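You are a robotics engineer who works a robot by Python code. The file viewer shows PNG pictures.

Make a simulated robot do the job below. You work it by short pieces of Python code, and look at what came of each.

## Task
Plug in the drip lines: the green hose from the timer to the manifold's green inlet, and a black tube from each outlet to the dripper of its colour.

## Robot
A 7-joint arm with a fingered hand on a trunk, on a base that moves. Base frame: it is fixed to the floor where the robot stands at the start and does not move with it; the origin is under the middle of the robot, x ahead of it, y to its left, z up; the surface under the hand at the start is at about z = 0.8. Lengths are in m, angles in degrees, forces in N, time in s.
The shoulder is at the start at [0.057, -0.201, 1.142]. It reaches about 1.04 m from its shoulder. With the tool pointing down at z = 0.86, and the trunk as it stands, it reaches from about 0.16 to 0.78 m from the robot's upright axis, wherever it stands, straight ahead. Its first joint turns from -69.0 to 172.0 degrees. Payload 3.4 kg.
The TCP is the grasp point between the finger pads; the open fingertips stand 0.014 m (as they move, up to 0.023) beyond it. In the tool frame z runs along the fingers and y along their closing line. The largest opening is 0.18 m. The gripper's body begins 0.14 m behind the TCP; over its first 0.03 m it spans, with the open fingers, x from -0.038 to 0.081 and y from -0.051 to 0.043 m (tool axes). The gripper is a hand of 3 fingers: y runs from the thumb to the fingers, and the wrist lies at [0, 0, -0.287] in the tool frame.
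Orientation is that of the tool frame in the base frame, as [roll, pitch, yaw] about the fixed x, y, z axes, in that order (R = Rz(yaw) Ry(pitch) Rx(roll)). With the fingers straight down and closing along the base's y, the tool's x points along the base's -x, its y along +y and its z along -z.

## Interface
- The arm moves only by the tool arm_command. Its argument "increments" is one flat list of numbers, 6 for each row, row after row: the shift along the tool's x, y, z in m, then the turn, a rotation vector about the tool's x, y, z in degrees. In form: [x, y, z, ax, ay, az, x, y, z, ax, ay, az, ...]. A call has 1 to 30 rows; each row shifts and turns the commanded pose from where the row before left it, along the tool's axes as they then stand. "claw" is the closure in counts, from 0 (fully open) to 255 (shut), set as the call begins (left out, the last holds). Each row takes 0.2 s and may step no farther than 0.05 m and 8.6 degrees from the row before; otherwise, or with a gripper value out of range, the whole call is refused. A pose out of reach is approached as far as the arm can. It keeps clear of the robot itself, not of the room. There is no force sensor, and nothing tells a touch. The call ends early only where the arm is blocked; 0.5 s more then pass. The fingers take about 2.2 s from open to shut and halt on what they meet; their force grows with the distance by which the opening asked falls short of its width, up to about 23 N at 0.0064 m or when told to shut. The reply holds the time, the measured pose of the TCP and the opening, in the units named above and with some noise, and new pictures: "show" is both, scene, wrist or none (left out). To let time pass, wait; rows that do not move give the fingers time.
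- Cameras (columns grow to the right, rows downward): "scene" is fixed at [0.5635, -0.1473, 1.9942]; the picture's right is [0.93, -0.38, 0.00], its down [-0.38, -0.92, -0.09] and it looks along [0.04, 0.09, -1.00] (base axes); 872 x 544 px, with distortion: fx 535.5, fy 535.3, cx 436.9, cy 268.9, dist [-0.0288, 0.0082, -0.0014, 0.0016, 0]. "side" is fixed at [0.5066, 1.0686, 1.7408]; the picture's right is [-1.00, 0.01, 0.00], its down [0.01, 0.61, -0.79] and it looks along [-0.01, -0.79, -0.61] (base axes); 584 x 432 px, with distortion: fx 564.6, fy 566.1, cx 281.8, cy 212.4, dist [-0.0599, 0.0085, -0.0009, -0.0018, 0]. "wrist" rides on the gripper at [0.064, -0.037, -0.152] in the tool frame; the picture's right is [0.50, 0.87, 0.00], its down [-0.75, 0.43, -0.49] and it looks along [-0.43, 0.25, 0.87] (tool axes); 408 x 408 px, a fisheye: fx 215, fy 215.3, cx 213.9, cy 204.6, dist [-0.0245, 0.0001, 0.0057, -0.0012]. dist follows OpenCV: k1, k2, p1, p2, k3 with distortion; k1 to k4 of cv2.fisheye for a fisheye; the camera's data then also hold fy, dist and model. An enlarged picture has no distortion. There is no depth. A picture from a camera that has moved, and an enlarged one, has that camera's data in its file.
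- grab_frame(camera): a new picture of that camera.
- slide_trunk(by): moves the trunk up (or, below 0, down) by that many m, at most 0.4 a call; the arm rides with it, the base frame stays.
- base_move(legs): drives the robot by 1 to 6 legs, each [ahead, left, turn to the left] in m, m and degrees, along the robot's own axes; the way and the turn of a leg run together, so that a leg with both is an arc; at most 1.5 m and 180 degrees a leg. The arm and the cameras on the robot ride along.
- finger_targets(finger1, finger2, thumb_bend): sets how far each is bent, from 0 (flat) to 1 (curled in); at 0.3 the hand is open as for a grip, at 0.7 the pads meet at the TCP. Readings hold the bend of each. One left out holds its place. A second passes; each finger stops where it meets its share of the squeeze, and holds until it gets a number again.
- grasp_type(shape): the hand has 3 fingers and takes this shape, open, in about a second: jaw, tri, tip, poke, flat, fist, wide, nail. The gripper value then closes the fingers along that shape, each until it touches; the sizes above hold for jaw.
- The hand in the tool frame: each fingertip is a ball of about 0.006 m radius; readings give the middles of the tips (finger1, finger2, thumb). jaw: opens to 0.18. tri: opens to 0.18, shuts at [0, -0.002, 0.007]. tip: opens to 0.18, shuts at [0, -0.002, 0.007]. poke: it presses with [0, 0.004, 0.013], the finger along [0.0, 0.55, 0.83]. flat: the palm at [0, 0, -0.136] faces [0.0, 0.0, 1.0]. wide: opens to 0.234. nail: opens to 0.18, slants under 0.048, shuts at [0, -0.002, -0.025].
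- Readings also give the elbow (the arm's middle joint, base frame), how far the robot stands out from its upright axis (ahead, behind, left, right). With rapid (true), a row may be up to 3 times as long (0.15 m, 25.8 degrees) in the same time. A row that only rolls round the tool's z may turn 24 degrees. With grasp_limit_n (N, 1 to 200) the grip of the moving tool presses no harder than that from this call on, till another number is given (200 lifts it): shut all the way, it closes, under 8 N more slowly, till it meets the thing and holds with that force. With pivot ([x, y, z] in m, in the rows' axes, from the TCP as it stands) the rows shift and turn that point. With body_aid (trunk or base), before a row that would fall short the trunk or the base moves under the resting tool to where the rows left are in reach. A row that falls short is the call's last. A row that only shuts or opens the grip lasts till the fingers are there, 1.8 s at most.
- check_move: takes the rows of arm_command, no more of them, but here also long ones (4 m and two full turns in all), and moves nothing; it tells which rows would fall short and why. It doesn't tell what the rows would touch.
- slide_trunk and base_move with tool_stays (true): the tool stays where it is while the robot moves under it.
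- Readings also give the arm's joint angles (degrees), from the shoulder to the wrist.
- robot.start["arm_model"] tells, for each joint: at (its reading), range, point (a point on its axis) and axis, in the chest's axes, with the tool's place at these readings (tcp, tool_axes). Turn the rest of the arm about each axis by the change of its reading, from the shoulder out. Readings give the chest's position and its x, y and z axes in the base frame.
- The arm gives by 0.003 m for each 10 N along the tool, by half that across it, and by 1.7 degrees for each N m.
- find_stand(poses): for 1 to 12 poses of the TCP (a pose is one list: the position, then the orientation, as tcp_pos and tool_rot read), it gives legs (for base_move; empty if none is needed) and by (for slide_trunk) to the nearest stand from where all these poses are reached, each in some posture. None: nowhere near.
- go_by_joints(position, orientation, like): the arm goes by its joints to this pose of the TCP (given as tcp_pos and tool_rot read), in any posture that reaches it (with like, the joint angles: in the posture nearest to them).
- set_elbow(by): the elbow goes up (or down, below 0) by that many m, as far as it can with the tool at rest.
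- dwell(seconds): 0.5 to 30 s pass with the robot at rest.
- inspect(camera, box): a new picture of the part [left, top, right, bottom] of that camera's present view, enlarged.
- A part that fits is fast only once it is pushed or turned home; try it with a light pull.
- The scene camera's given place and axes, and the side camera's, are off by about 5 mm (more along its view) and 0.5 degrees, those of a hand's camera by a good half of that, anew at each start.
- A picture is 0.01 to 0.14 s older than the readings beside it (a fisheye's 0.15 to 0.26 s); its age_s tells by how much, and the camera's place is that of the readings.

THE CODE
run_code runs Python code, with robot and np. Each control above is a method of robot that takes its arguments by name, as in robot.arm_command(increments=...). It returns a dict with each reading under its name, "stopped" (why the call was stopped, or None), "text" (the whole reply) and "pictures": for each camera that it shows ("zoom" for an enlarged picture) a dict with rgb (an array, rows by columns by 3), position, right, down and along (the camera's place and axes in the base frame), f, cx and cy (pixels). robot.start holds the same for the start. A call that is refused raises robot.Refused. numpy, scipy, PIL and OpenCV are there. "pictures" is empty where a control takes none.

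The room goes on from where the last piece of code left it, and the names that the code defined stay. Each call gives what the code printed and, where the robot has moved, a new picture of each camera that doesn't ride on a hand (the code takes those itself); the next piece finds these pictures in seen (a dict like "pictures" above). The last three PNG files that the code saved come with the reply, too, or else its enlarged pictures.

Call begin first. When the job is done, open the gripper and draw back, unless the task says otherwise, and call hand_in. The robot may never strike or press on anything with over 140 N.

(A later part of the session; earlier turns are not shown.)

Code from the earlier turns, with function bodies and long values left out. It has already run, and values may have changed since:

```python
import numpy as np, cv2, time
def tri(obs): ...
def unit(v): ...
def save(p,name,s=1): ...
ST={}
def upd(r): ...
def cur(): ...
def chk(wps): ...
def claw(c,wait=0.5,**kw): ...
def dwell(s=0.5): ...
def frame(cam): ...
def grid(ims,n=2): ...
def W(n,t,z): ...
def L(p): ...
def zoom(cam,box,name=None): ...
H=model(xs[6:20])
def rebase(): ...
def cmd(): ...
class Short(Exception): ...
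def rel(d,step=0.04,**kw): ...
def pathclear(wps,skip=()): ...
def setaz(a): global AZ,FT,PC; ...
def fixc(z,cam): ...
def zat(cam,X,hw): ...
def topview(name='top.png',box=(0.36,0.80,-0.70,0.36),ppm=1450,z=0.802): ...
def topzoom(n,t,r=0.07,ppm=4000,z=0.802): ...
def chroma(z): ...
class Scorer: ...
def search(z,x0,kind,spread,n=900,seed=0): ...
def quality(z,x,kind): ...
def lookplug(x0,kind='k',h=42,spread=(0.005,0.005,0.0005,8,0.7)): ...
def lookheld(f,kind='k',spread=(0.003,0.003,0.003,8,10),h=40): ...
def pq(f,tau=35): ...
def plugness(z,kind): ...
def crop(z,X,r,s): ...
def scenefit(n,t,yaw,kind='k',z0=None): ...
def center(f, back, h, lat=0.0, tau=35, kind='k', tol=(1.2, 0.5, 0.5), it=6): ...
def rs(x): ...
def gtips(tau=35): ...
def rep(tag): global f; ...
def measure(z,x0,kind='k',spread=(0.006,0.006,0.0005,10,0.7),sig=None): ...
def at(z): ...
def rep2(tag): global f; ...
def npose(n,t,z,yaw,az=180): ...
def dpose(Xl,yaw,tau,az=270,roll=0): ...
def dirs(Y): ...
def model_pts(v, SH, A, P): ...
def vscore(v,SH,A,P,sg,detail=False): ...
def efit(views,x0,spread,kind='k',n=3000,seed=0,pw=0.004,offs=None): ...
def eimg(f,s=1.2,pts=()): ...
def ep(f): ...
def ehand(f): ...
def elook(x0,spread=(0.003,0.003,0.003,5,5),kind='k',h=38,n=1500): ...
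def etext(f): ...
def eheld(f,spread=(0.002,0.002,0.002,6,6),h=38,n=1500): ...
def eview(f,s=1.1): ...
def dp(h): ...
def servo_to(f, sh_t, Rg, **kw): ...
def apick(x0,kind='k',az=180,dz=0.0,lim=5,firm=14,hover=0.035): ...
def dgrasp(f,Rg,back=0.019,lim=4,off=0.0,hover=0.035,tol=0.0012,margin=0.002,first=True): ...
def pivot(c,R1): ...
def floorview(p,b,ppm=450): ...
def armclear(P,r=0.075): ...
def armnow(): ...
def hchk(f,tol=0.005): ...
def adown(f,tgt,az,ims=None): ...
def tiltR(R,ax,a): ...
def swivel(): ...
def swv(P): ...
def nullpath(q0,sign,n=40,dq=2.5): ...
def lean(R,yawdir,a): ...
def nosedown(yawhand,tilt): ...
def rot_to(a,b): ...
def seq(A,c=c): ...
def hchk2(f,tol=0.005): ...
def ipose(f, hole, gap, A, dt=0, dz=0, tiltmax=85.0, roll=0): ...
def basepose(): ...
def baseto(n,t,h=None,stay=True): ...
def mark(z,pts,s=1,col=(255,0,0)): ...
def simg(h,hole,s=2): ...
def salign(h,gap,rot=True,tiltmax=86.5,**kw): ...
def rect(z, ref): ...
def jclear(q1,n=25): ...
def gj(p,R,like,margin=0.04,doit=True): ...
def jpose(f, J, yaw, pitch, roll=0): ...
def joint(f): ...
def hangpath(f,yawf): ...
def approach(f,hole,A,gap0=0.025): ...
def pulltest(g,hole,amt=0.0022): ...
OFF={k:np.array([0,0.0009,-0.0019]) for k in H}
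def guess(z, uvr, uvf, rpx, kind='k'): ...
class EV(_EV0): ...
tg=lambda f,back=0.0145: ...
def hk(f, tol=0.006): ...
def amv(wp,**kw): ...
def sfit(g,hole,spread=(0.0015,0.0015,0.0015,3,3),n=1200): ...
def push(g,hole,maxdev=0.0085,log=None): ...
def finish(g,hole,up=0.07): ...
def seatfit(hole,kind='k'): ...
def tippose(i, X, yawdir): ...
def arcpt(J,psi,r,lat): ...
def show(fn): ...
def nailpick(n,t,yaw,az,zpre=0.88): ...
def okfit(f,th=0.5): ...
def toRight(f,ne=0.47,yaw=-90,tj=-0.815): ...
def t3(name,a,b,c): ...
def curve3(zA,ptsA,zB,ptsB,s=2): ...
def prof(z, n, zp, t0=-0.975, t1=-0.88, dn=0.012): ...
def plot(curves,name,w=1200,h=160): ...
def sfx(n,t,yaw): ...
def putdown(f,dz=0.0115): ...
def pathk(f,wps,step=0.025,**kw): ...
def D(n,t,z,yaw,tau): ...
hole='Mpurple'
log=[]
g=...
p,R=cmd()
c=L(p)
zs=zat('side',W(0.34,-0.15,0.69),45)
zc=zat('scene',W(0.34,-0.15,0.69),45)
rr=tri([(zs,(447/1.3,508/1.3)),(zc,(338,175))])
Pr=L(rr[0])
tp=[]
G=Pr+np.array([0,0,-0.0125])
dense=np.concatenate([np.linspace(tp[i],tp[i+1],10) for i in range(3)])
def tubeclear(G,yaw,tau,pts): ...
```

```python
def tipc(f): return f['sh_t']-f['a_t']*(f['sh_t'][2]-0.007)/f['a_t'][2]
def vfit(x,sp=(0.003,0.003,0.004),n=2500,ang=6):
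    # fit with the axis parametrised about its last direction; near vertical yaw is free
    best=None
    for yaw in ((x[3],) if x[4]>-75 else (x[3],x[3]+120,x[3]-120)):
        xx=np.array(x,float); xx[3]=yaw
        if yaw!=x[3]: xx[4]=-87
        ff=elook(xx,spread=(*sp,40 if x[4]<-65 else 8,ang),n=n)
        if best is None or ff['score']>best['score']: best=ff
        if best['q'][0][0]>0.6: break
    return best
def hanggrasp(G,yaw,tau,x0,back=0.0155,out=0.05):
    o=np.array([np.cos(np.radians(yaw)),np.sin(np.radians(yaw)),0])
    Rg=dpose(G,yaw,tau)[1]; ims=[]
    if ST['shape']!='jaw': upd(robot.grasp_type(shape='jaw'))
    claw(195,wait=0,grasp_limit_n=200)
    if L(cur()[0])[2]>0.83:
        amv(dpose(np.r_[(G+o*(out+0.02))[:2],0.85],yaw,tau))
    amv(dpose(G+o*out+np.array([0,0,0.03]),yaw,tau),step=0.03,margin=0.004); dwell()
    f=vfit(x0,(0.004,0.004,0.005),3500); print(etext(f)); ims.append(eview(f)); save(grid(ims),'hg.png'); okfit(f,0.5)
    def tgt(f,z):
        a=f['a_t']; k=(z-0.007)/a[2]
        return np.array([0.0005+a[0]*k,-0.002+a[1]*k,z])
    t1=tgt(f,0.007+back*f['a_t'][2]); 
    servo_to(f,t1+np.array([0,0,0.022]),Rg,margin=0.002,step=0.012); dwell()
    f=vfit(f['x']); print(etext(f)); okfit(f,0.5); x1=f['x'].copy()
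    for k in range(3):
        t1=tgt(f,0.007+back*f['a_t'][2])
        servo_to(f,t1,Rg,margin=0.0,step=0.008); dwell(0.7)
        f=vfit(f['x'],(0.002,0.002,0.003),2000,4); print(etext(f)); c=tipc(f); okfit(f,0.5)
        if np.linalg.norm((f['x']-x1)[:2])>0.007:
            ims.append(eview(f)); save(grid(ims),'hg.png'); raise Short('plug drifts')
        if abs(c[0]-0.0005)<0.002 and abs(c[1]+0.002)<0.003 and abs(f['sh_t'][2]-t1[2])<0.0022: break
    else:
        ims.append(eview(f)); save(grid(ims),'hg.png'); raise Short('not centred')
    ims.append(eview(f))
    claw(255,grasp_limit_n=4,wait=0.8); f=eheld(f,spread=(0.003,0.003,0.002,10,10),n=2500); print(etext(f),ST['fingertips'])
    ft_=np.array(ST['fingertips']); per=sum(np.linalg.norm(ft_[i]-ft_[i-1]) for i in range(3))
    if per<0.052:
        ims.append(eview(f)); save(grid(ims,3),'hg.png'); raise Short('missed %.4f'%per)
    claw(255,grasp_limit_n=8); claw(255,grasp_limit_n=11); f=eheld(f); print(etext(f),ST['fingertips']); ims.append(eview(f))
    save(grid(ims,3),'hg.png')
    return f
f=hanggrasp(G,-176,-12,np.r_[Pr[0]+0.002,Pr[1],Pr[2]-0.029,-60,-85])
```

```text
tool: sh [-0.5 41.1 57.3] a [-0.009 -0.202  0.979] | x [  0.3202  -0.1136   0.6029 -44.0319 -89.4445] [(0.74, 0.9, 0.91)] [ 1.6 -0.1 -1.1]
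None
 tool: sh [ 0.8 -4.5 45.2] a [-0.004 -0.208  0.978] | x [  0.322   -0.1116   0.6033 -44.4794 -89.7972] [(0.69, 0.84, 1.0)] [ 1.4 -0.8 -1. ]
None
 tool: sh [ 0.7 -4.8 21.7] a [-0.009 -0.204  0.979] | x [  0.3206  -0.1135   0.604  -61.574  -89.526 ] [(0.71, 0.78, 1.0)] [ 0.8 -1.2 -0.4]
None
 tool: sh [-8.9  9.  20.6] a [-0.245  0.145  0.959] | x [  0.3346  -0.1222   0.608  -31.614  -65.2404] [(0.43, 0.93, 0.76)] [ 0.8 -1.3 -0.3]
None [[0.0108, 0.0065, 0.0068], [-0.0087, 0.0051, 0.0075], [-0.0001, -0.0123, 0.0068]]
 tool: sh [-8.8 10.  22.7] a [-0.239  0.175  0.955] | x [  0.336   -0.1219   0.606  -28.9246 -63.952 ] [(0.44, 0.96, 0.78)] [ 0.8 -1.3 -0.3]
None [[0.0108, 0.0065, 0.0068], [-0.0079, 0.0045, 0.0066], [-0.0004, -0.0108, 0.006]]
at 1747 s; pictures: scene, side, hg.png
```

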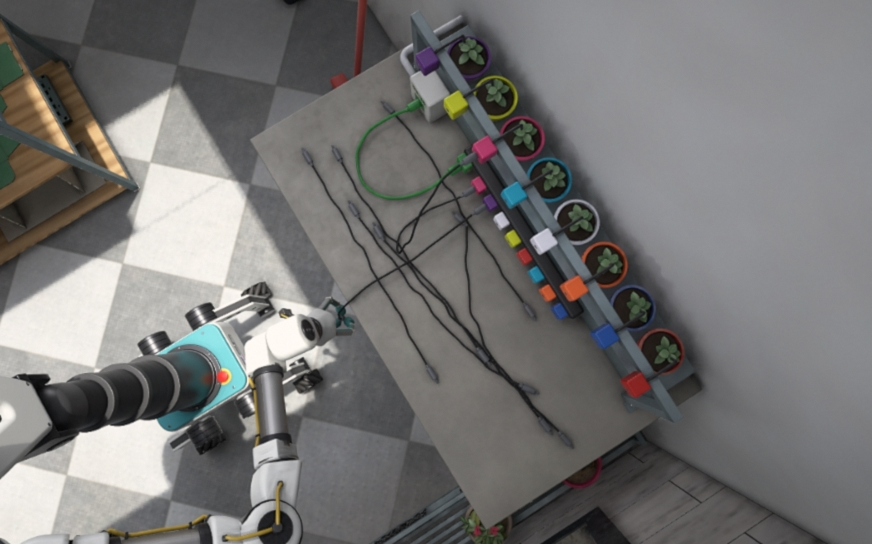

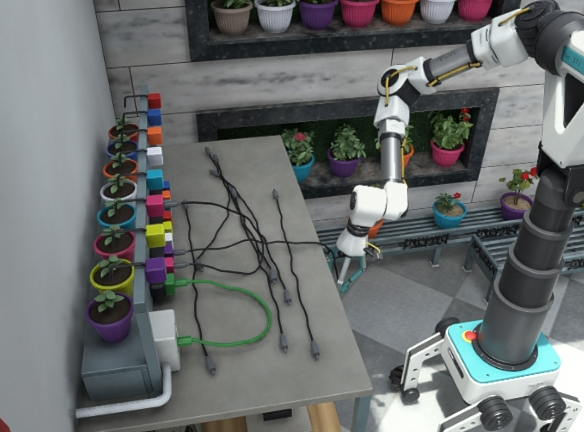

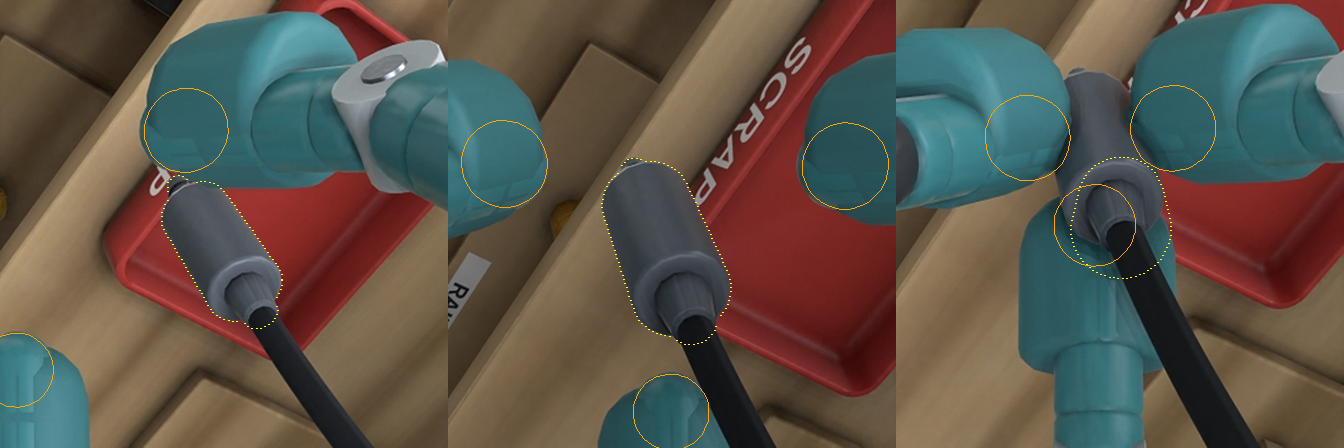

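```python
def refit(f,sh_t,a_t,spread=(0.0015,0.0015,0.0015,5,5),n=2500):
    f=dict(f); f['sh_t']=np.array(sh_t,float); f['a_t']=unit(np.array(a_t,float))
    return eheld(f,spread=spread,n=n)
fs=[refit(f,(0.003,-0.002,0.022),(0.1,-0.2,0.97)),refit(f,(0.005,-0.004,0.022),(0.15,-0.25,0.95))]
for ff in fs: etext(ff)
save(grid([eview(ff,1.5) for ff in fs]),'a.png'); print(ST['fingertips'])
```

```text
tool: sh [ 1.8 -2.3 22.4] a [ 0.029 -0.169  0.985] | x [  0.3231  -0.1122   0.6039  41.6587 -87.1966] [(0.51, 0.55, 0.55)] [ 0.8 -1.3 -0.3]
 tool: sh [ 1.8 -2.2 22.4] a [ 0.03  -0.169  0.985] | x [  0.3232  -0.1122   0.6038  43.0469 -87.1681] [(0.51, 0.54, 0.55)] [ 0.8 -1.3 -0.3]
[[0.0108, 0.0065, 0.0068], [-0.0079, 0.0045, 0.0066], [-0.0004, -0.0108, 0.006]]
at 1747 s; pictures: a.png
```

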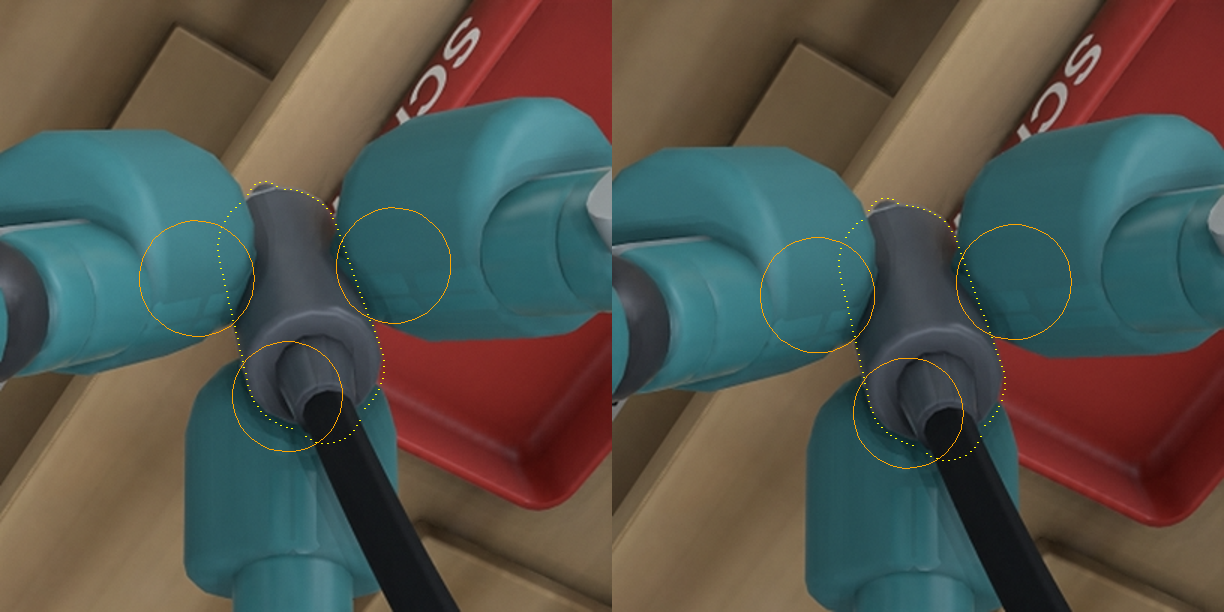

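```python
f=fs[0]
pathk(f,[D(0.30,-0.115,0.68,-176,-8),D(0.31,-0.115,0.86,-170,5)],step=0.02,margin=0.003)
baseto(-0.14,0.16,0)
wps=[D(0.36,-0.12,0.94,-125,40),D(0.41,-0.10,0.96,-85,62),D(0.45,0.03,0.95,-45,74)]
print(chk(wps),pathclear(wps))
pathk(f,wps); print(armnow())
save(zoom('side',(130,150,370,328)),'s.png',1.6)
```

```text
tri 56.5 sh [ 1.9 -2.2 22.3] a [ 0.02 -0.16  0.99] (0.52, 0.56, 0.53) [ 0.7 -0.9 -1.9]
   tri 55.5 sh [ 1.9 -2.3 22.3] a [ 0.03 -0.14  0.99] (0.48, 0.57, 0.52) [0.2 0.5 0.5]
 base [-0.141  0.16   0.087] None tool moved [-0.0012  0.0015 -0.0013]
every row is in reach
fingertips at the last pose, as now bent (base frame): [[0.431, 0.099, 0.945], [0.443, 0.114, 0.947], [0.441, 0.106, 0.961]] (0.0755, 'table', (-0.018, 0.009, 0.005))
   tri 56.8 sh [ 1.7 -2.  22.6] a [-0.02 -0.11  0.99] (0.4, 0.62, 0.59) [-0.6 -0.6  0.7]
   tri 53.9 sh [ 2.2 -2.3 22.8] a [ 0.01 -0.13  0.99] (0.49, 0.63, 0.55) [ 0.5 -0.4  0.5]
   tri 53.7 sh [ 2.  -2.2 22.6] a [ 0.06 -0.16  0.99] (0.43, 0.64, 0.49) [ 0.5 -0.8 -0.4]
((0.196, 'table', 'fore'), array([-0.118, -0.042,  1.301]), array([ 0.267, -0.01 ,  1.31 ]), [96.1, -2.2, -145.1, 109.5, 54.1, -109.1, -11.0])
at 1762 s; pictures: scene, side, s.png
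```

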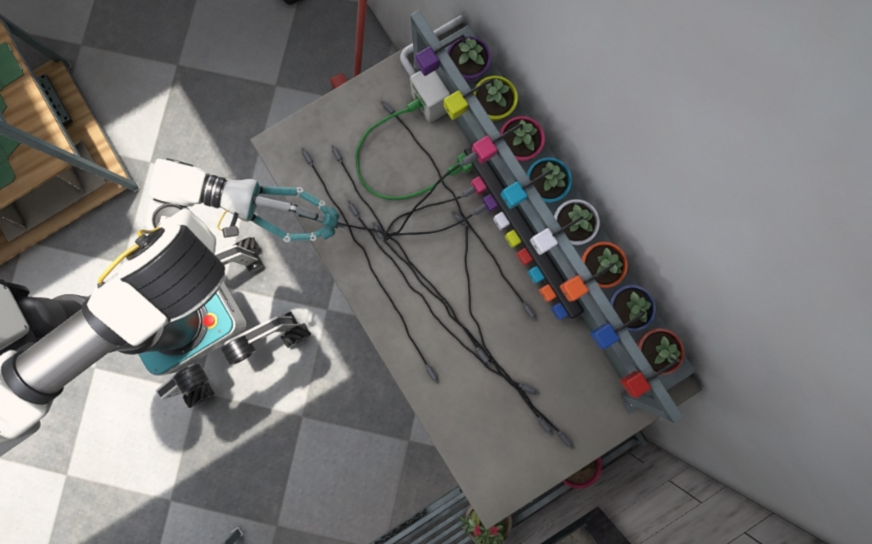

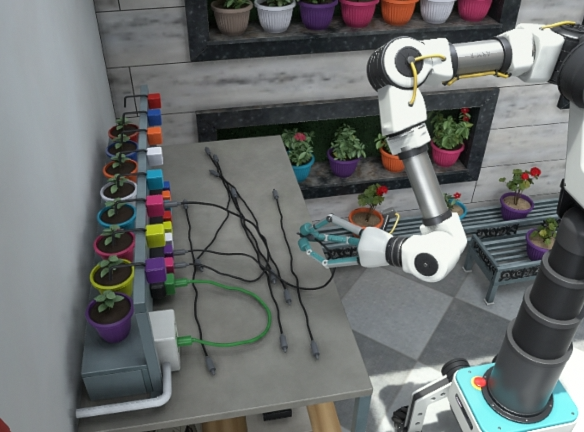

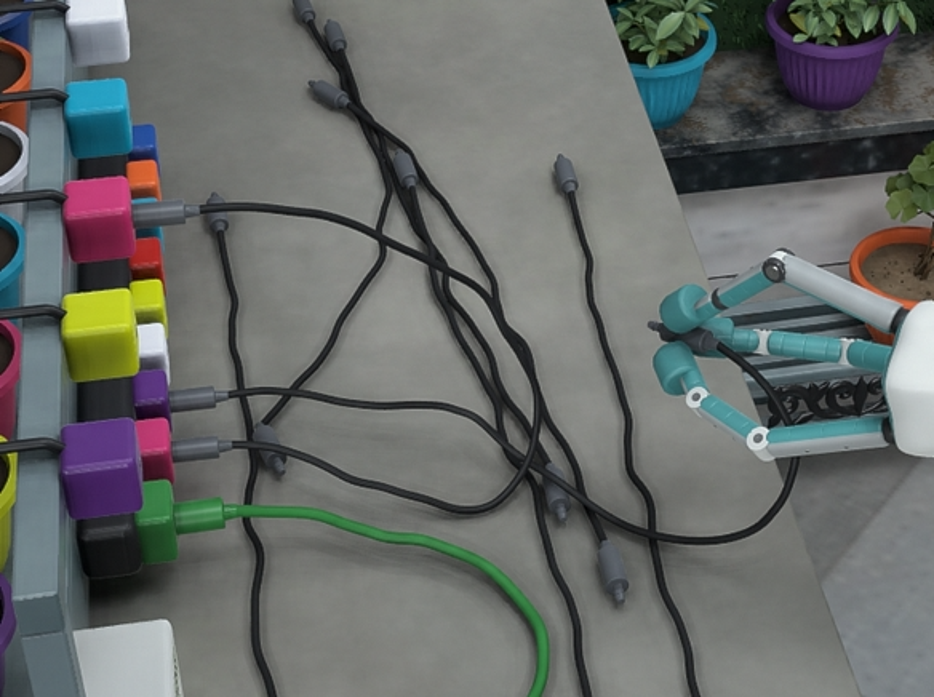

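```python
baseto(-0.12,0.30,0)
wps=[D(0.54,0.14,0.97,-18,79),D(0.65,0.176,1.03,-3,81)]
print(chk(wps),pathclear(wps))
pathk(f,wps,step=0.02); print(armnow())
if abs(ST['joint angles'][2])>135: upd(robot.set_elbow(by=-0.08)); rebase(); print(armnow())
save(zoom('side',(130,150,370,328)),'s.png',1.6)
f=eheld(f,spread=(0.0012,0.0012,0.0015,4,4)); etext(f)
hole='Dpurple'
g=approach(f,hole,270)
zs=zat('side',H[hole],22); zc=zat('scene',H[hole],28); Ho=W(*(L(H[hole])+OFF[hole]))
save(grid([mark(crop(zs,Ho,100,2),[Ho]),mark(crop(zc,Ho,100,2),[Ho])]),'a.png')
```

```text
base [-0.119  0.302 -0.413] None tool moved [-0.0006 -0.0021 -0.0023]
every row is in reach
fingertips at the last pose, as now bent (base frame): [[0.61, 0.276, 1.027], [0.609, 0.294, 1.028], [0.611, 0.286, 1.043]] (0.0835, 'drip0', (-0.0, -0.022, 0.004))
   tri 53.7 sh [ 2.  -2.2 22.7] a [ 0.06 -0.15  0.99] (0.43, 0.62, 0.49) [0.2 0.5 1.8]
   tri 54.4 sh [ 2.  -2.3 22.8] a [ 0.04 -0.13  0.99] (0.49, 0.65, 0.54) [0.7 2.7 0.9]
((0.209, 'table', 'fore'), array([-0.096,  0.096,  1.301]), array([ 0.227, -0.105,  1.234]), [82.2, 35.1, -122.5, 99.9, -17.3, -72.6, -56.3])
 tool: sh [ 2.1 -2.3 23. ] a [ 0.04  -0.13   0.991] | x [ 0.6668  0.1749  1.0289 -5.339  -1.4092] [(0.49, 0.67, 0.52)] [0.7 2.7 0.9]
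  tip [-26.9  -0.8   5.9] sh [-38.5  -0.4   5.2] ang [-2.1  3.4] tool [ 4.1 -2.9 20.1] [(0.35, 0.65, 0.69), (0.51, 0.6, 0.65)] dev [0.8 2.6 2.3]
at 1779 s; pictures: scene, side, s.png, a.png
```

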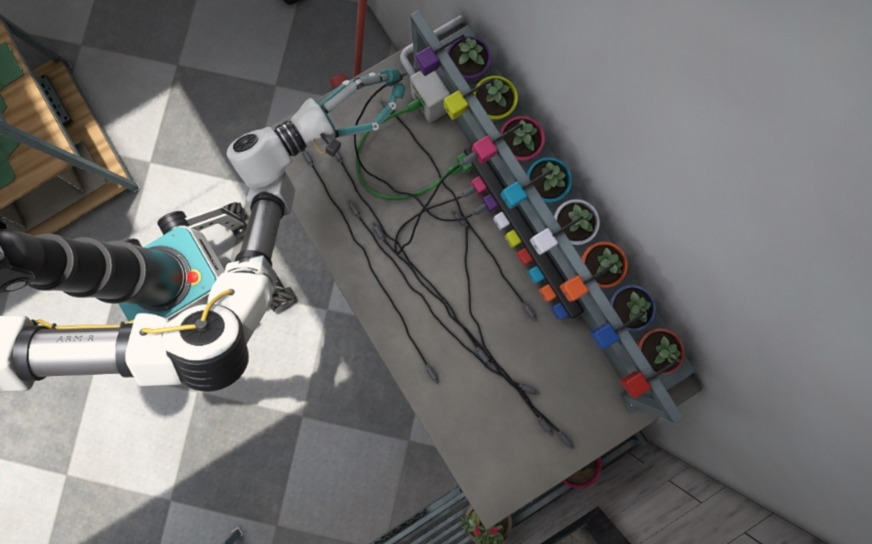

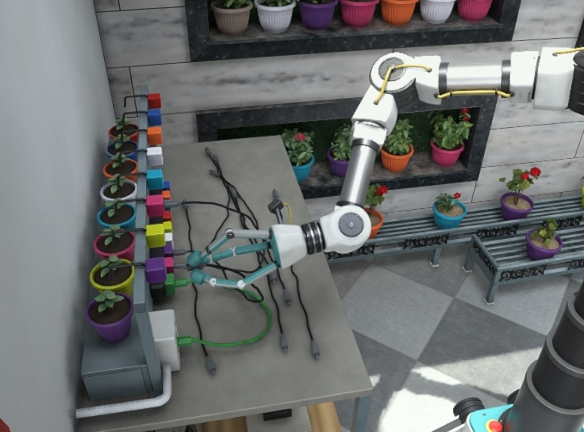

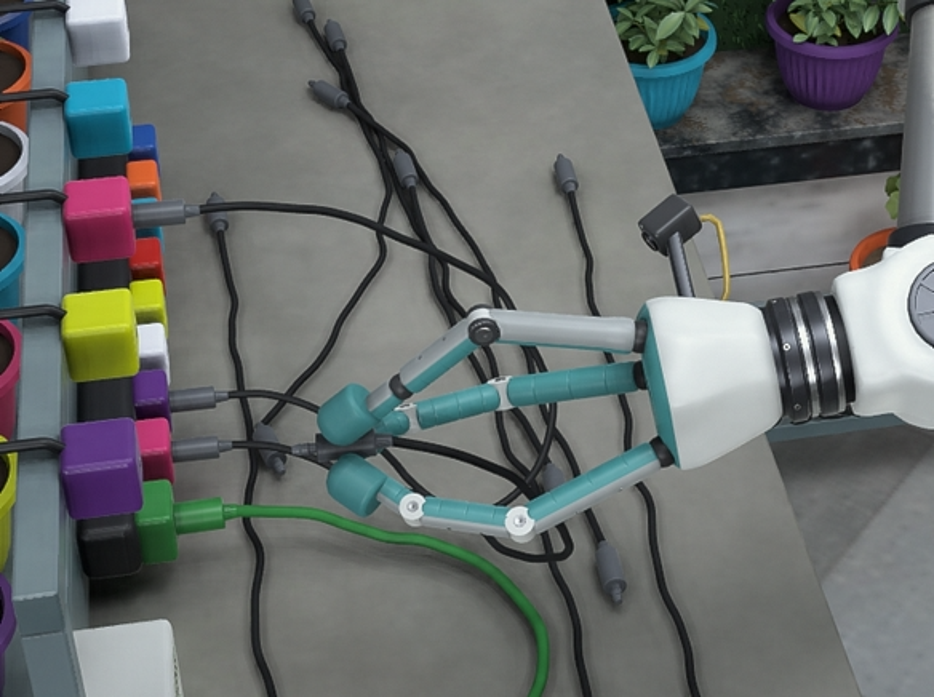

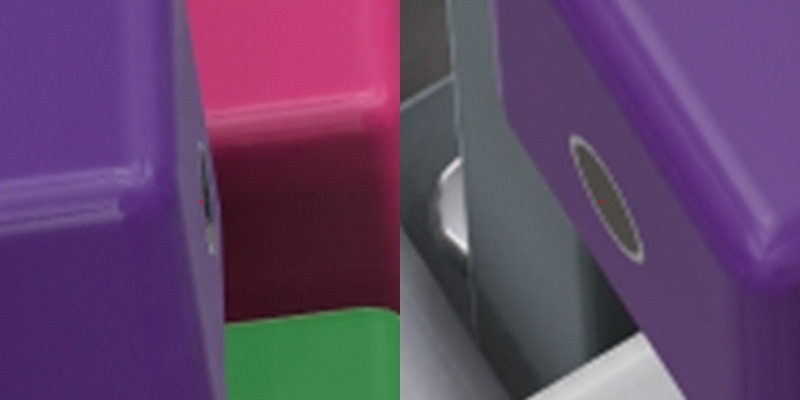

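```python
for k in H:
    if k.startswith('D'): OFF[k]=np.array([0,0.0006,-0.002])
def plugin(g,hole,tiltmax=84.5):
    salign(g,0.012,tiltmax=tiltmax); dwell(); g=sfit(g,hole)
    if max(abs(g['tip'][1]),abs(g['tip'][2]))>0.003 or min(q[0] for q in g['q'])<0.25:
        save(grid(simg(g,hole)),'a.png'); raise Short('check the fit')
    g=push(g,hole,log=[]); save(grid(simg(g,hole)),'a.png')
    return g
print(g.keys())
g=plugin(g,hole)
if g['she'][0]>-0.0005:
    g=finish(g,hole); seatfit(hole); seatfit('Mpurple')
save(zoom('side',(130,150,370,328)),'s.png',1.6)
```

```text
dict_keys(['x', 'sh', 'a', 'score', 'q', 'views', 'kind', 'st', 'at', 'zs', 'zc', 'tip', 'she'])
  tip [-12.9  -0.3   1.2] sh [-24.5   0.    0.8] ang [-1.5  1.8] tool [ 3.7 -5.4 20.9] [(0.37, 0.61, 0.68), (0.51, 0.57, 0.62)] dev [-1.3  2.   0.7]
  tip [-2.4 -0.5 -0.8] sh [-14.   -0.3  -0.9] ang [-1.2  0.9] tool [ 3.3 -4.6 20.9] [(0.39, 0.62, 0.69), (0.48, 0.58, 0.62)] dev [-0.5  0.9  0.9]
  tip [ 0.8  0.4 -2. ] sh [-10.8   0.8  -1.7] ang [-2. -1.] tool [ 3.  -4.1 21.4] [(0.42, 0.6, 0.68), (0.45, 0.55, 0.62)] dev [-4.   1.1  0.1]
  not entering
at 1793 s; pictures: scene, side, a.png, s.png
```

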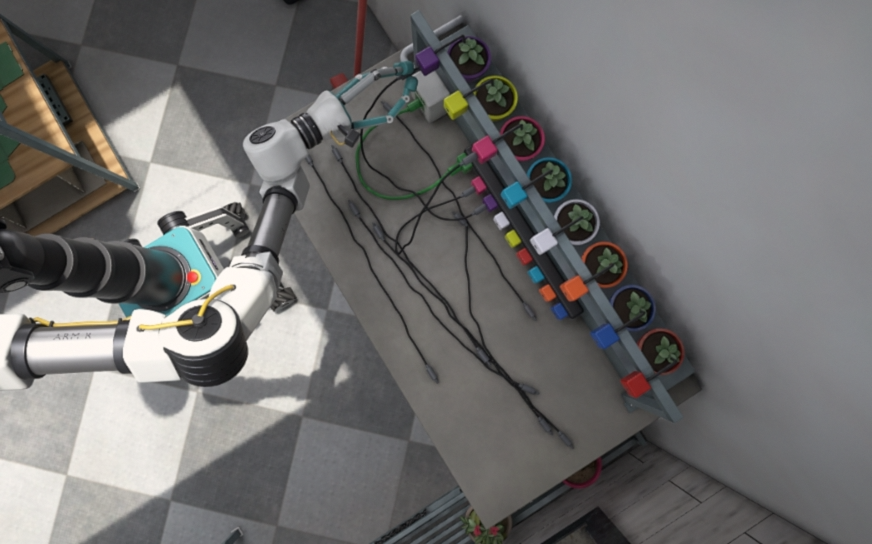

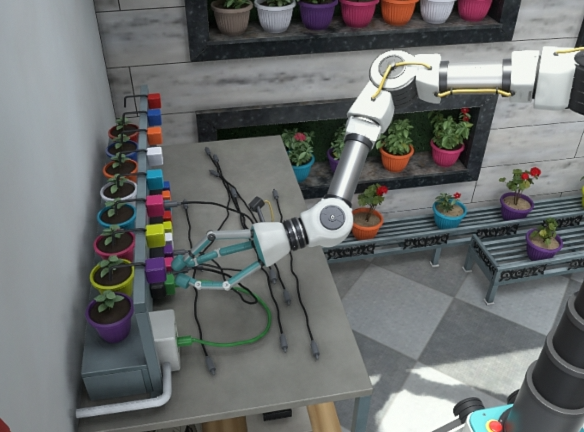

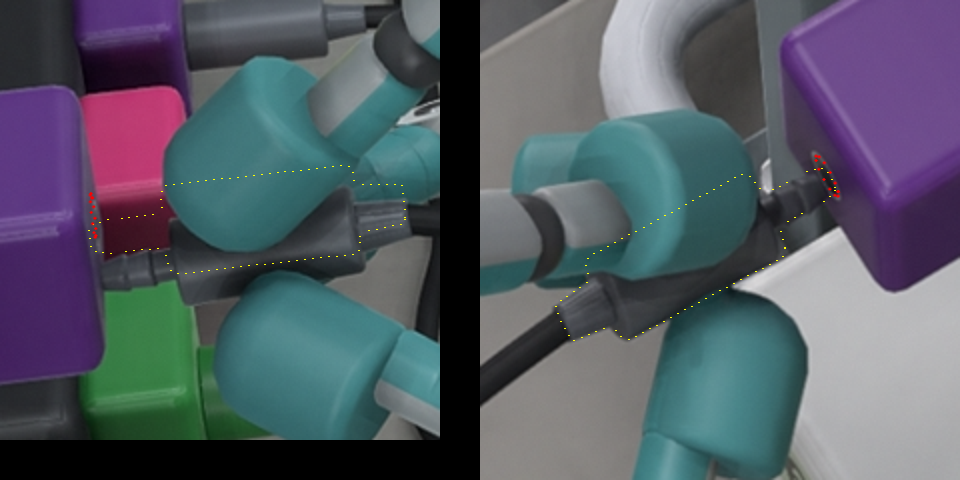

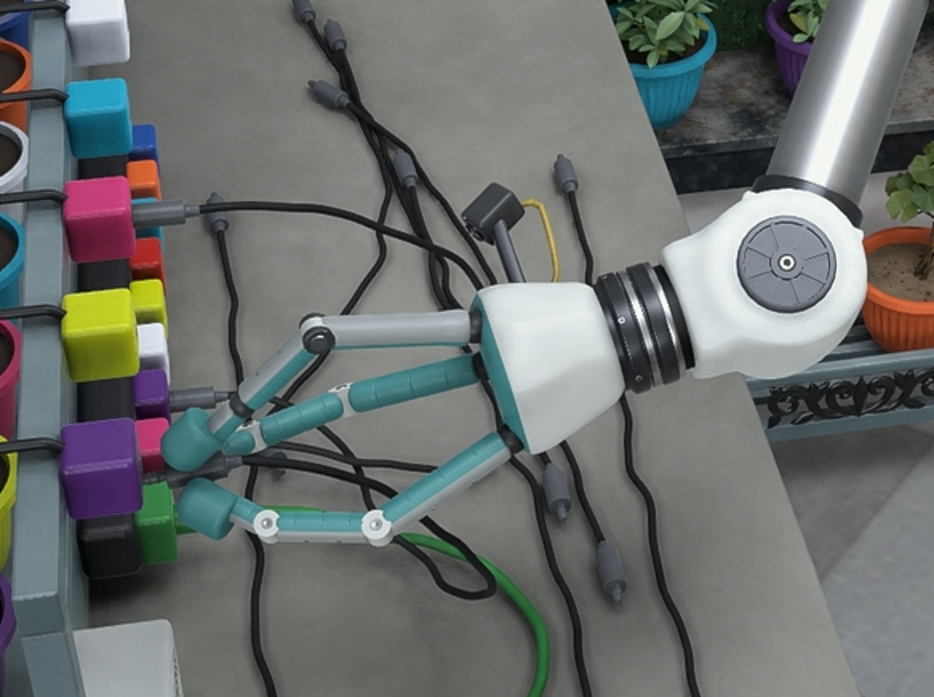

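```python
rel((-0.016,0,0),step=0.006); dwell()
f=eheld(f,spread=(0.0012,0.0012,0.0015,4,4)); etext(f)
def g_from(f,off=(-0.001,0.0038,0.0005)):
    return dict(kind='k',st=f['sh_t']+np.array(off),at=f['a_t'].copy())
g=sfit(g_from(f),hole,spread=(0.001,0.001,0.001,2.5,2.5))
save(grid(simg(g,hole)),'a.png')
```

```text
tool: sh [ 2.5 -1.2 22.7] a [ 0.033 -0.171  0.985] | x [ 0.7252  0.1777  1.0257  2.3458 -1.2786] [(0.52, 0.63, 0.59)] [-0.   1.4  1.1]
  tip [-13.9   3.   -7.4] sh [-25.5   2.5  -7. ] ang [ 2.4 -2. ] tool [ 1.6  2.8 20.1] [(0.48, 0.52, 0.64), (0.52, 0.62, 0.62)] dev [-0.   1.4  1.1]
at 1798 s; pictures: scene, side, a.png
```

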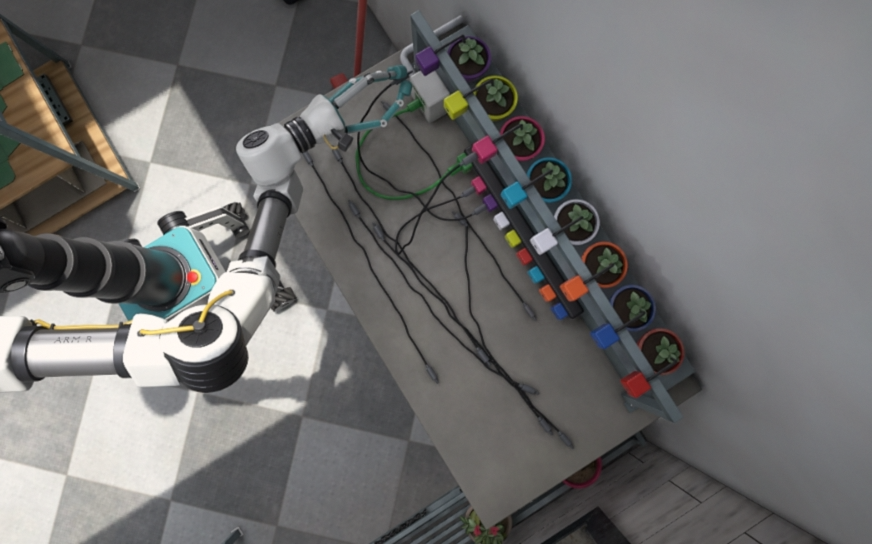

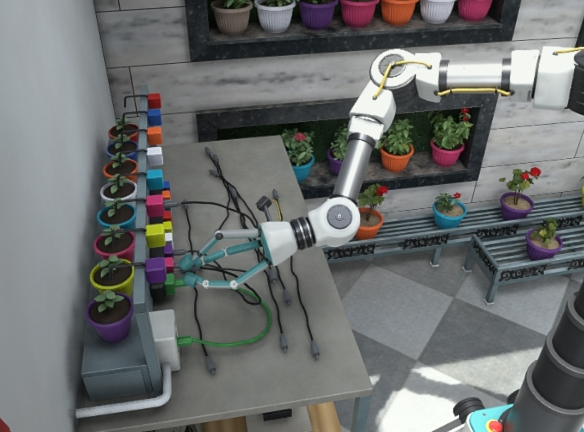

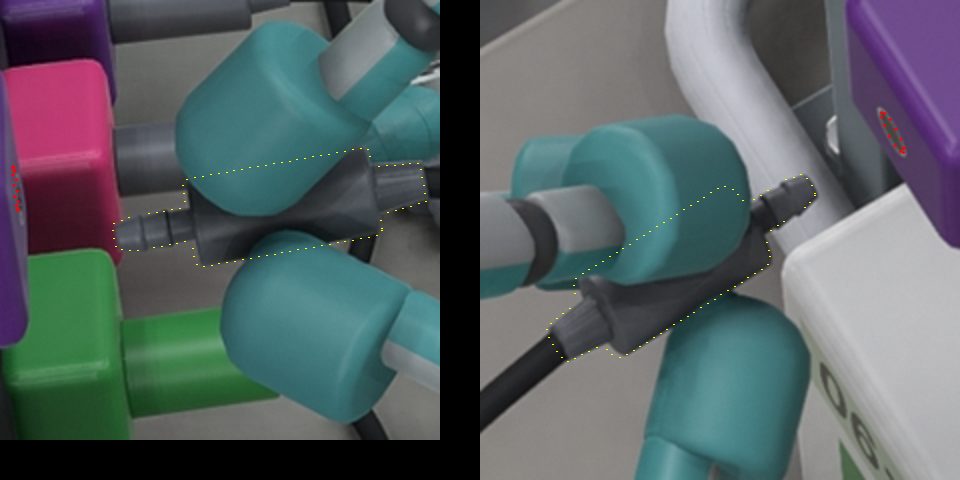

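```python
def approach2(f,hole,A=270,gap0=0.025):
    f=eheld(f,spread=(0.0012,0.0012,0.0015,4,4)); etext(f)
    f2=dict(f); f2['sh_t']=f['sh_t']+np.array([-0.001,0.0035,0])
    amv(ipose(f2,hole,gap0,A),step=0.01,astep=3,margin=-0.002); dwell()
    g=sfit(g_from(f),hole,spread=(0.0012,0.0012,0.0015,3,3),n=2000)
    d=g['st']-g_from(f)['st']
    if np.abs(d[:2]).max()>0.003:
        save(grid(simg(g,hole)),'a.png'); raise Short('fits disagree %s'%(d*1000).round(1))
    return g
def plugin(g,hole,tiltmax=84.5):
    s0=g['st'].copy()
    salign(g,0.012,tiltmax=tiltmax); dwell(); g=sfit(g,hole,spread=(0.001,0.001,0.0012,2.5,2.5))
    if max(abs(g['tip'][1]),abs(g['tip'][2]))>0.0035 or min(q[0] for q in g['q'])<0.25 or np.abs(g['st']-s0)[:2].max()>0.0025:
        save(grid(simg(g,hole)),'a.png'); raise Short('check the fit')
    g=push(g,hole,log=[]); save(grid(simg(g,hole)),'a.png')
    return g
g=plugin(g,hole)
if g['she'][0]>-0.0005:
    g=finish(g,hole); seatfit(hole); seatfit('Mpurple')
save(zoom('side',(130,150,370,328)),'s.png',1.6)
```

```text
tip [-13.2  -0.7   0.7] sh [-24.8  -0.7   0.7] ang [-0.2  0.1] tool [ 1.5  3.2 19.4] [(0.51, 0.56, 0.6), (0.47, 0.66, 0.63)] dev [-0.5  0.7  1.9]
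  tip [-1.3 -0.   0.2] sh [-12.9   0.2   0.5] ang [-1.2 -1.5] tool [ 2.   2.  19.9] [(0.52, 0.68, 0.63), (0.44, 0.59, 0.59)] dev [0.5 1.3 1.3]
  tip [2.4 0.4 0.6] sh [-9.2  0.7  1.3] ang [-1.7 -3.3] tool [ 1.2  0.6 18.8] [(0.49, 0.65, 0.6), (0.43, 0.56, 0.62)] dev [-0.1  1.1  0.8]
  tip [3.9 0.3 0.6] sh [-7.7  0.4  1.2] ang [-0.6 -3. ] tool [ 1.3  0.6 19.3] [(0.44, 0.6, 0.62), (0.43, 0.52, 0.59)] dev [-2.1  0.9  0.7]
  tip [ 5.6  0.7 -0.1] sh [-5.9  0.6  0.7] ang [ 0.4 -3.9] tool [ 0.9  0.5 19. ] [(0.46, 0.65, 0.58), (0.37, 0.57, 0.59)] dev [-3.   0.7  0.1]
  tip [7.1 0.1 0.7] sh [-4.5  0.3  1.3] ang [-0.8 -2.7] tool [ 1.7  1.8 18.4] [(0.42, 0.63, 0.57), (0.39, 0.57, 0.59)] dev [-3.8  1.1  1.9]
  tip [10.1 -0.3 -0.5] sh [-1.4  0.1  0.2] ang [-1.7 -3.4] tool [ 1.1  1.8 17.9] [(0.41, 0.67, 0.57), (0.34, 0.59, 0.58)] dev [-3.3  0.4  0.7]
  tip [12.2 -0.4  0.1] sh [ 0.6 -0.   0.5] ang [-1.7 -1.8] tool [ 1.7  0.9 17.2] [(0.43, 0.62, 0.56), (0.38, 0.55, 0.59)] dev [-3.8  0.9  0. ]
  tip [12.2 -0.5  0.8] sh [ 0.7 -0.1  0.8] ang [-2.  -0.3] tool [ 1.8  0.9 19.3] [(0.45, 0.61, 0.64), (0.38, 0.54, 0.6)] dev [0.6 0.9 0.7]
seat Dpurple [ 0.7 -0.1  0.4] [-1.6 -1.1] [(0.53, 0.94, 1.0), (0.5, 0.91, 1.0)]
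seat Mpurple [ 1.1 -0.5  0.5] [-0.6  1.4] [(0.62, 0.78, 1.0), (0.5, 0.9, 1.0)]
at 1824 s; pictures: scene, side, a.png, s.png
```

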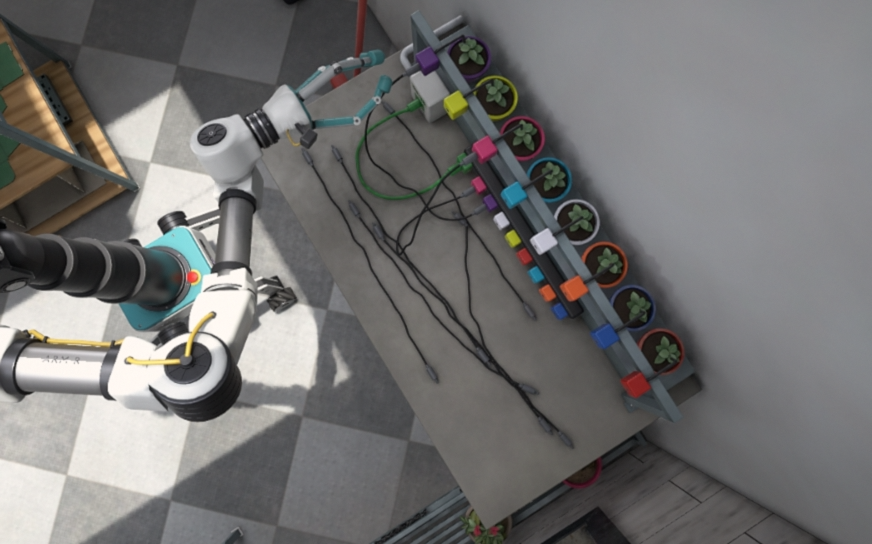

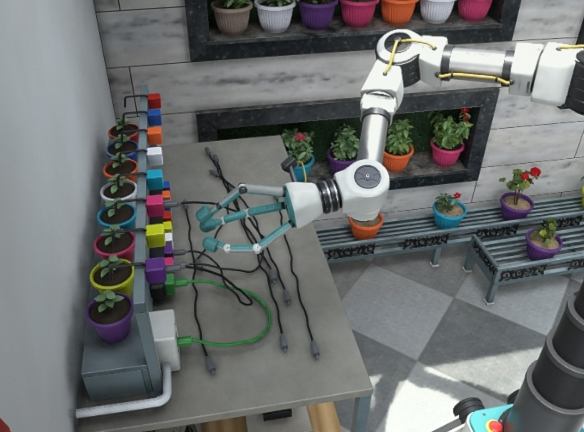

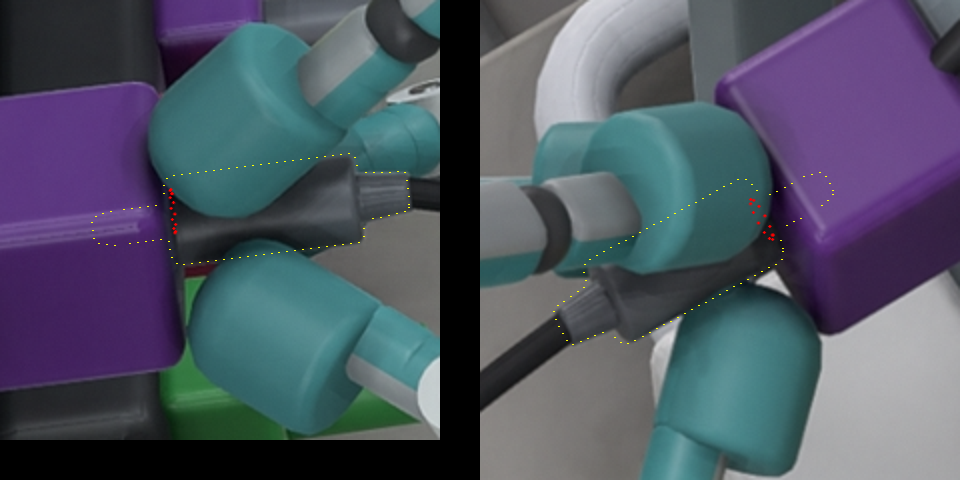

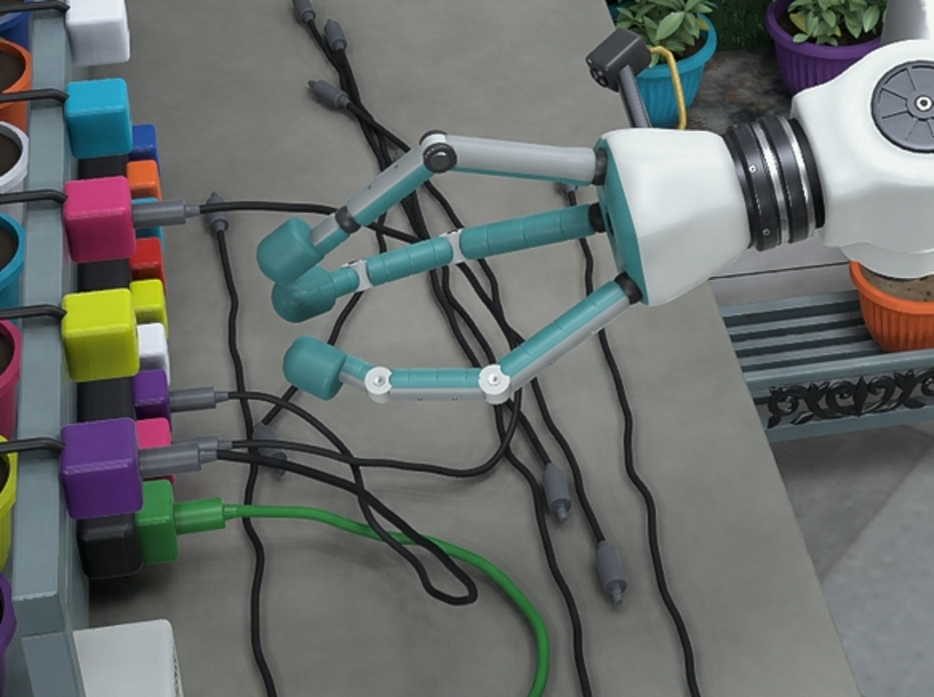

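```python
for wp in (D(0.56,0.10,1.16,-30,65),D(0.47,0.0,1.14,-70,30),D(0.40,-0.10,1.10,-90,0)): amv(wp)
print(armnow())
baseto(-0.10,-0.24,0,stay=False); print(L(cur()[0]),armnow())
baseto(0.02,-0.24,0,stay=False); print(L(cur()[0]),armnow())
topview()
```

```text
((0.415, 'drip3', 'fore'), array([-0.097,  0.092,  1.292]), array([ 0.063, -0.253,  1.358]), [116.4, 67.7, -105.3, 108.9, 101.6, -94.8, -49.8])
 base [-0.097 -0.232 -0.213] None tool moved [ 0.0226 -0.5325 -0.0007]
[ 0.4234 -0.6316  1.1064] ((0.128, 'rwall', 'upper'), array([-0.074, -0.439,  1.292]), array([ 0.085, -0.785,  1.358]), [116.4, 67.8, -105.3, 108.8, 101.5, -94.9, -49.8])
 base [ 0.018 -0.241 -0.113] None tool moved [ 0.116  -0.0059  0.0002]
[ 0.5394 -0.6374  1.1066] ((0.122, 'rwall', 'fore'), array([ 0.041, -0.446,  1.292]), array([ 0.201, -0.791,  1.358]), [116.4, 67.7, -105.3, 108.9, 101.5, -94.9, -49.7])
at 1835 s; pictures: scene, side, top.png
```

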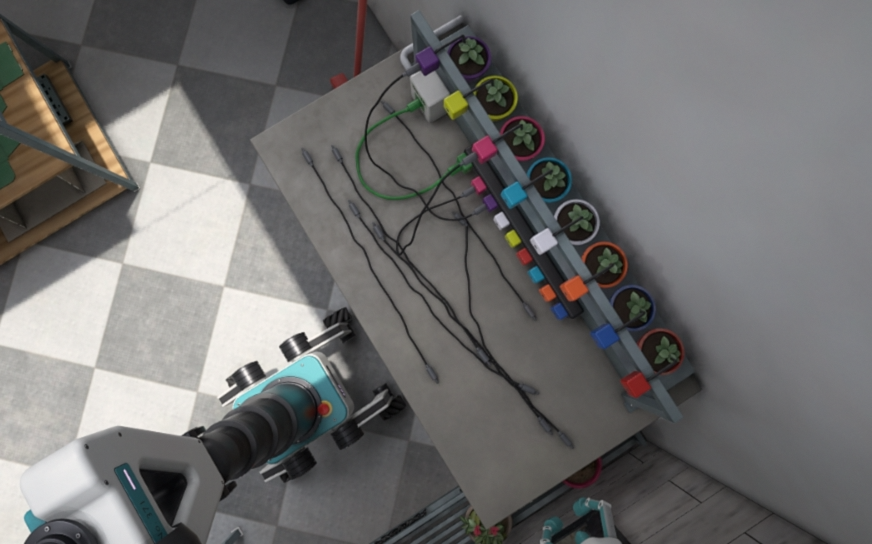

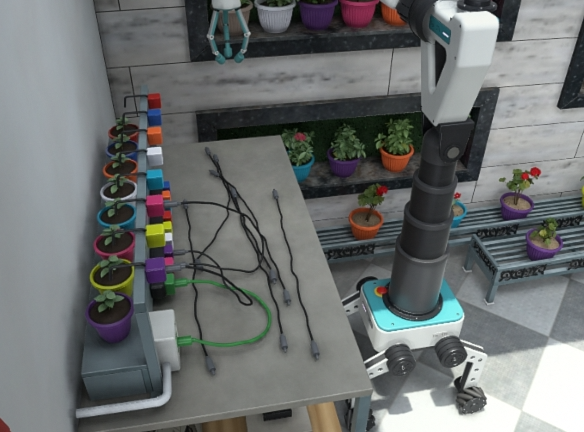

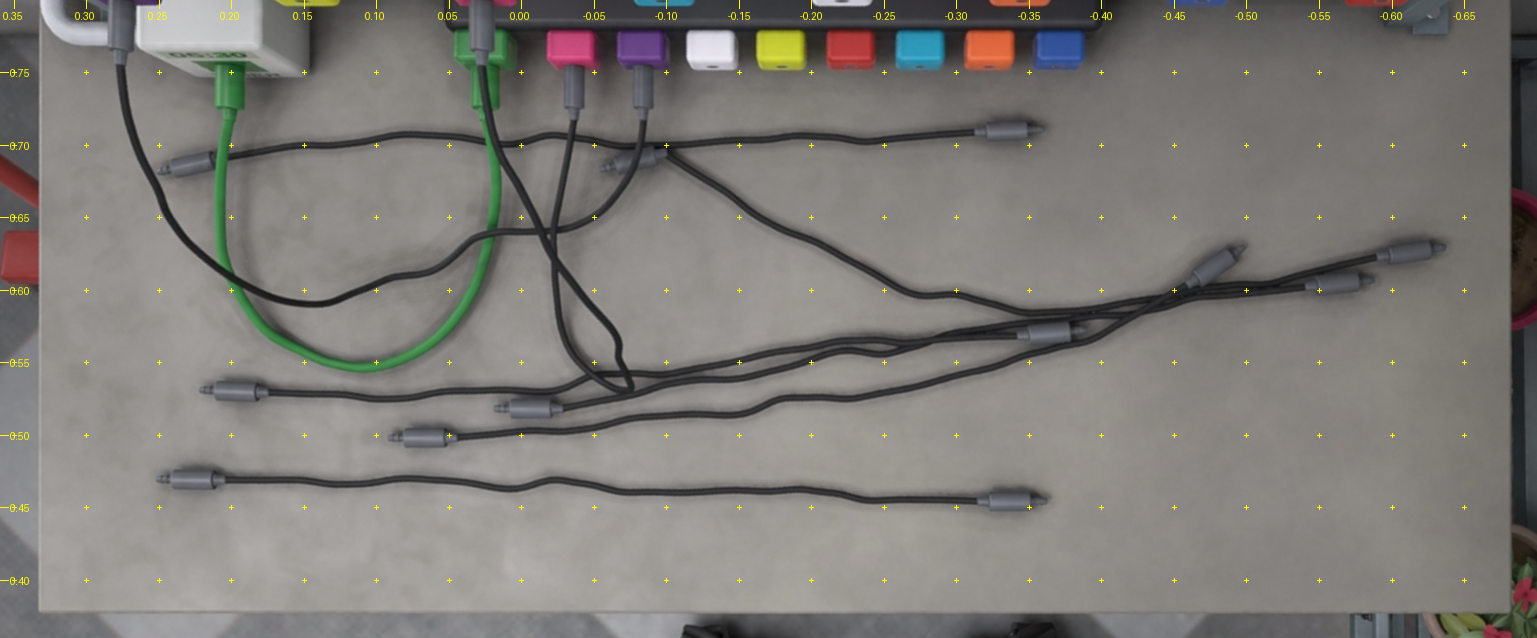

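```python
amv(D(0.46,-0.45,1.0,-90,0))
f=nailpick(0.455,-0.337,-90,180)
def toEdge(f,ne=0.47,over=0.036,yaw=-90):
    J0=joint(f); z0=0.822
    if J0[1]>-0.50:
        amv(jpose(f,np.array([(ne+J0[0])/2,(J0[1]-0.62)/2,z0]),yaw,0),step=0.025,margin=0.004); hchk(f,0.007)
    amv(jpose(f,np.array([ne,-0.66,z0]),yaw,0),step=0.02,margin=0.004); hchk(f,0.007)
    f=eheld(f)
    amv(jpose(f,np.array([ne,-0.682-over,0.812]),yaw,-4),step=0.008,margin=0.002)
    amv(jpose(f,np.array([ne,-0.682-over+0.001,0.795]),yaw,-16),step=0.006,astep=4,margin=0.001); dwell()
    f=eheld(f); etext(f); print('joint',joint(f),armnow()[0])
    return f
f=toEdge(f,0.47)
topview(box=(0.36,0.8,-0.85,0.0)); save(frame('wrist'),'w.png',2)
```

```text
tool: sh [-12.9  -2.6   9.4] a [-1.    -0.005 -0.023] | x [  0.4554  -0.3498   0.8048 -90.0961   1.4265] [(0.46, 0.97, 1.0)] [ 0.8 -2.2 -0.3]
 tool: sh [-16.1  -2.8 -18.7] a [-1.    -0.004 -0.02 ] | x [  0.4552  -0.349    0.8054 -90.0923   1.1581] [(0.46, 0.95, 1.0)] [-0.3  0.2 -0.4]
  down [-0.3  1.4 -1.1]
  shut [[0.0125, 0.0085, -0.025], [-0.0123, 0.0085, -0.0255], [-0.0002, -0.0121, -0.0255]] [-0.3  1.1 -0.8]
 tool: sh [-19.9  -6.8 -21.2] a [-0.965 -0.254 -0.058] | x [   0.4523   -0.3531    0.8169 -104.6281    3.3214] [(0.45, 0.77, 0.62)] [0.  0.6 0.4]
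  held [[0.0105, 0.0076, -0.0252], [-0.0095, 0.0074, -0.0251], [-0.0002, -0.0121, -0.0255]]
 tool: sh [-19.8  -7.  -21.7] a [-0.962 -0.265 -0.069] | x [  0.4634  -0.5055   0.8226 -90.9312   0.5342] [(0.44, 0.79, 0.61)] [-0.3 -1.1  0.4]
 tool: sh [-20.   -6.9 -21.7] a [-0.962 -0.263 -0.078] | x [  0.4701  -0.6975   0.8221 -90.5056   1.0504] [(0.42, 0.74, 0.59)] [ 1.  -1.4  0.9]
 tool: sh [-19.3  -7.1 -22.8] a [-0.964 -0.257 -0.073] | x [  0.4688  -0.7509   0.7846 -89.7004 -16.1648] [(0.57, 0.71, 0.61)] [-0.6  0.9 -1.1]
joint [ 0.4686 -0.716   0.7947] (0.089, 'rwall', 'fore')
at 1862 s; pictures: scene, side, pick.png, top.png, w.png
```

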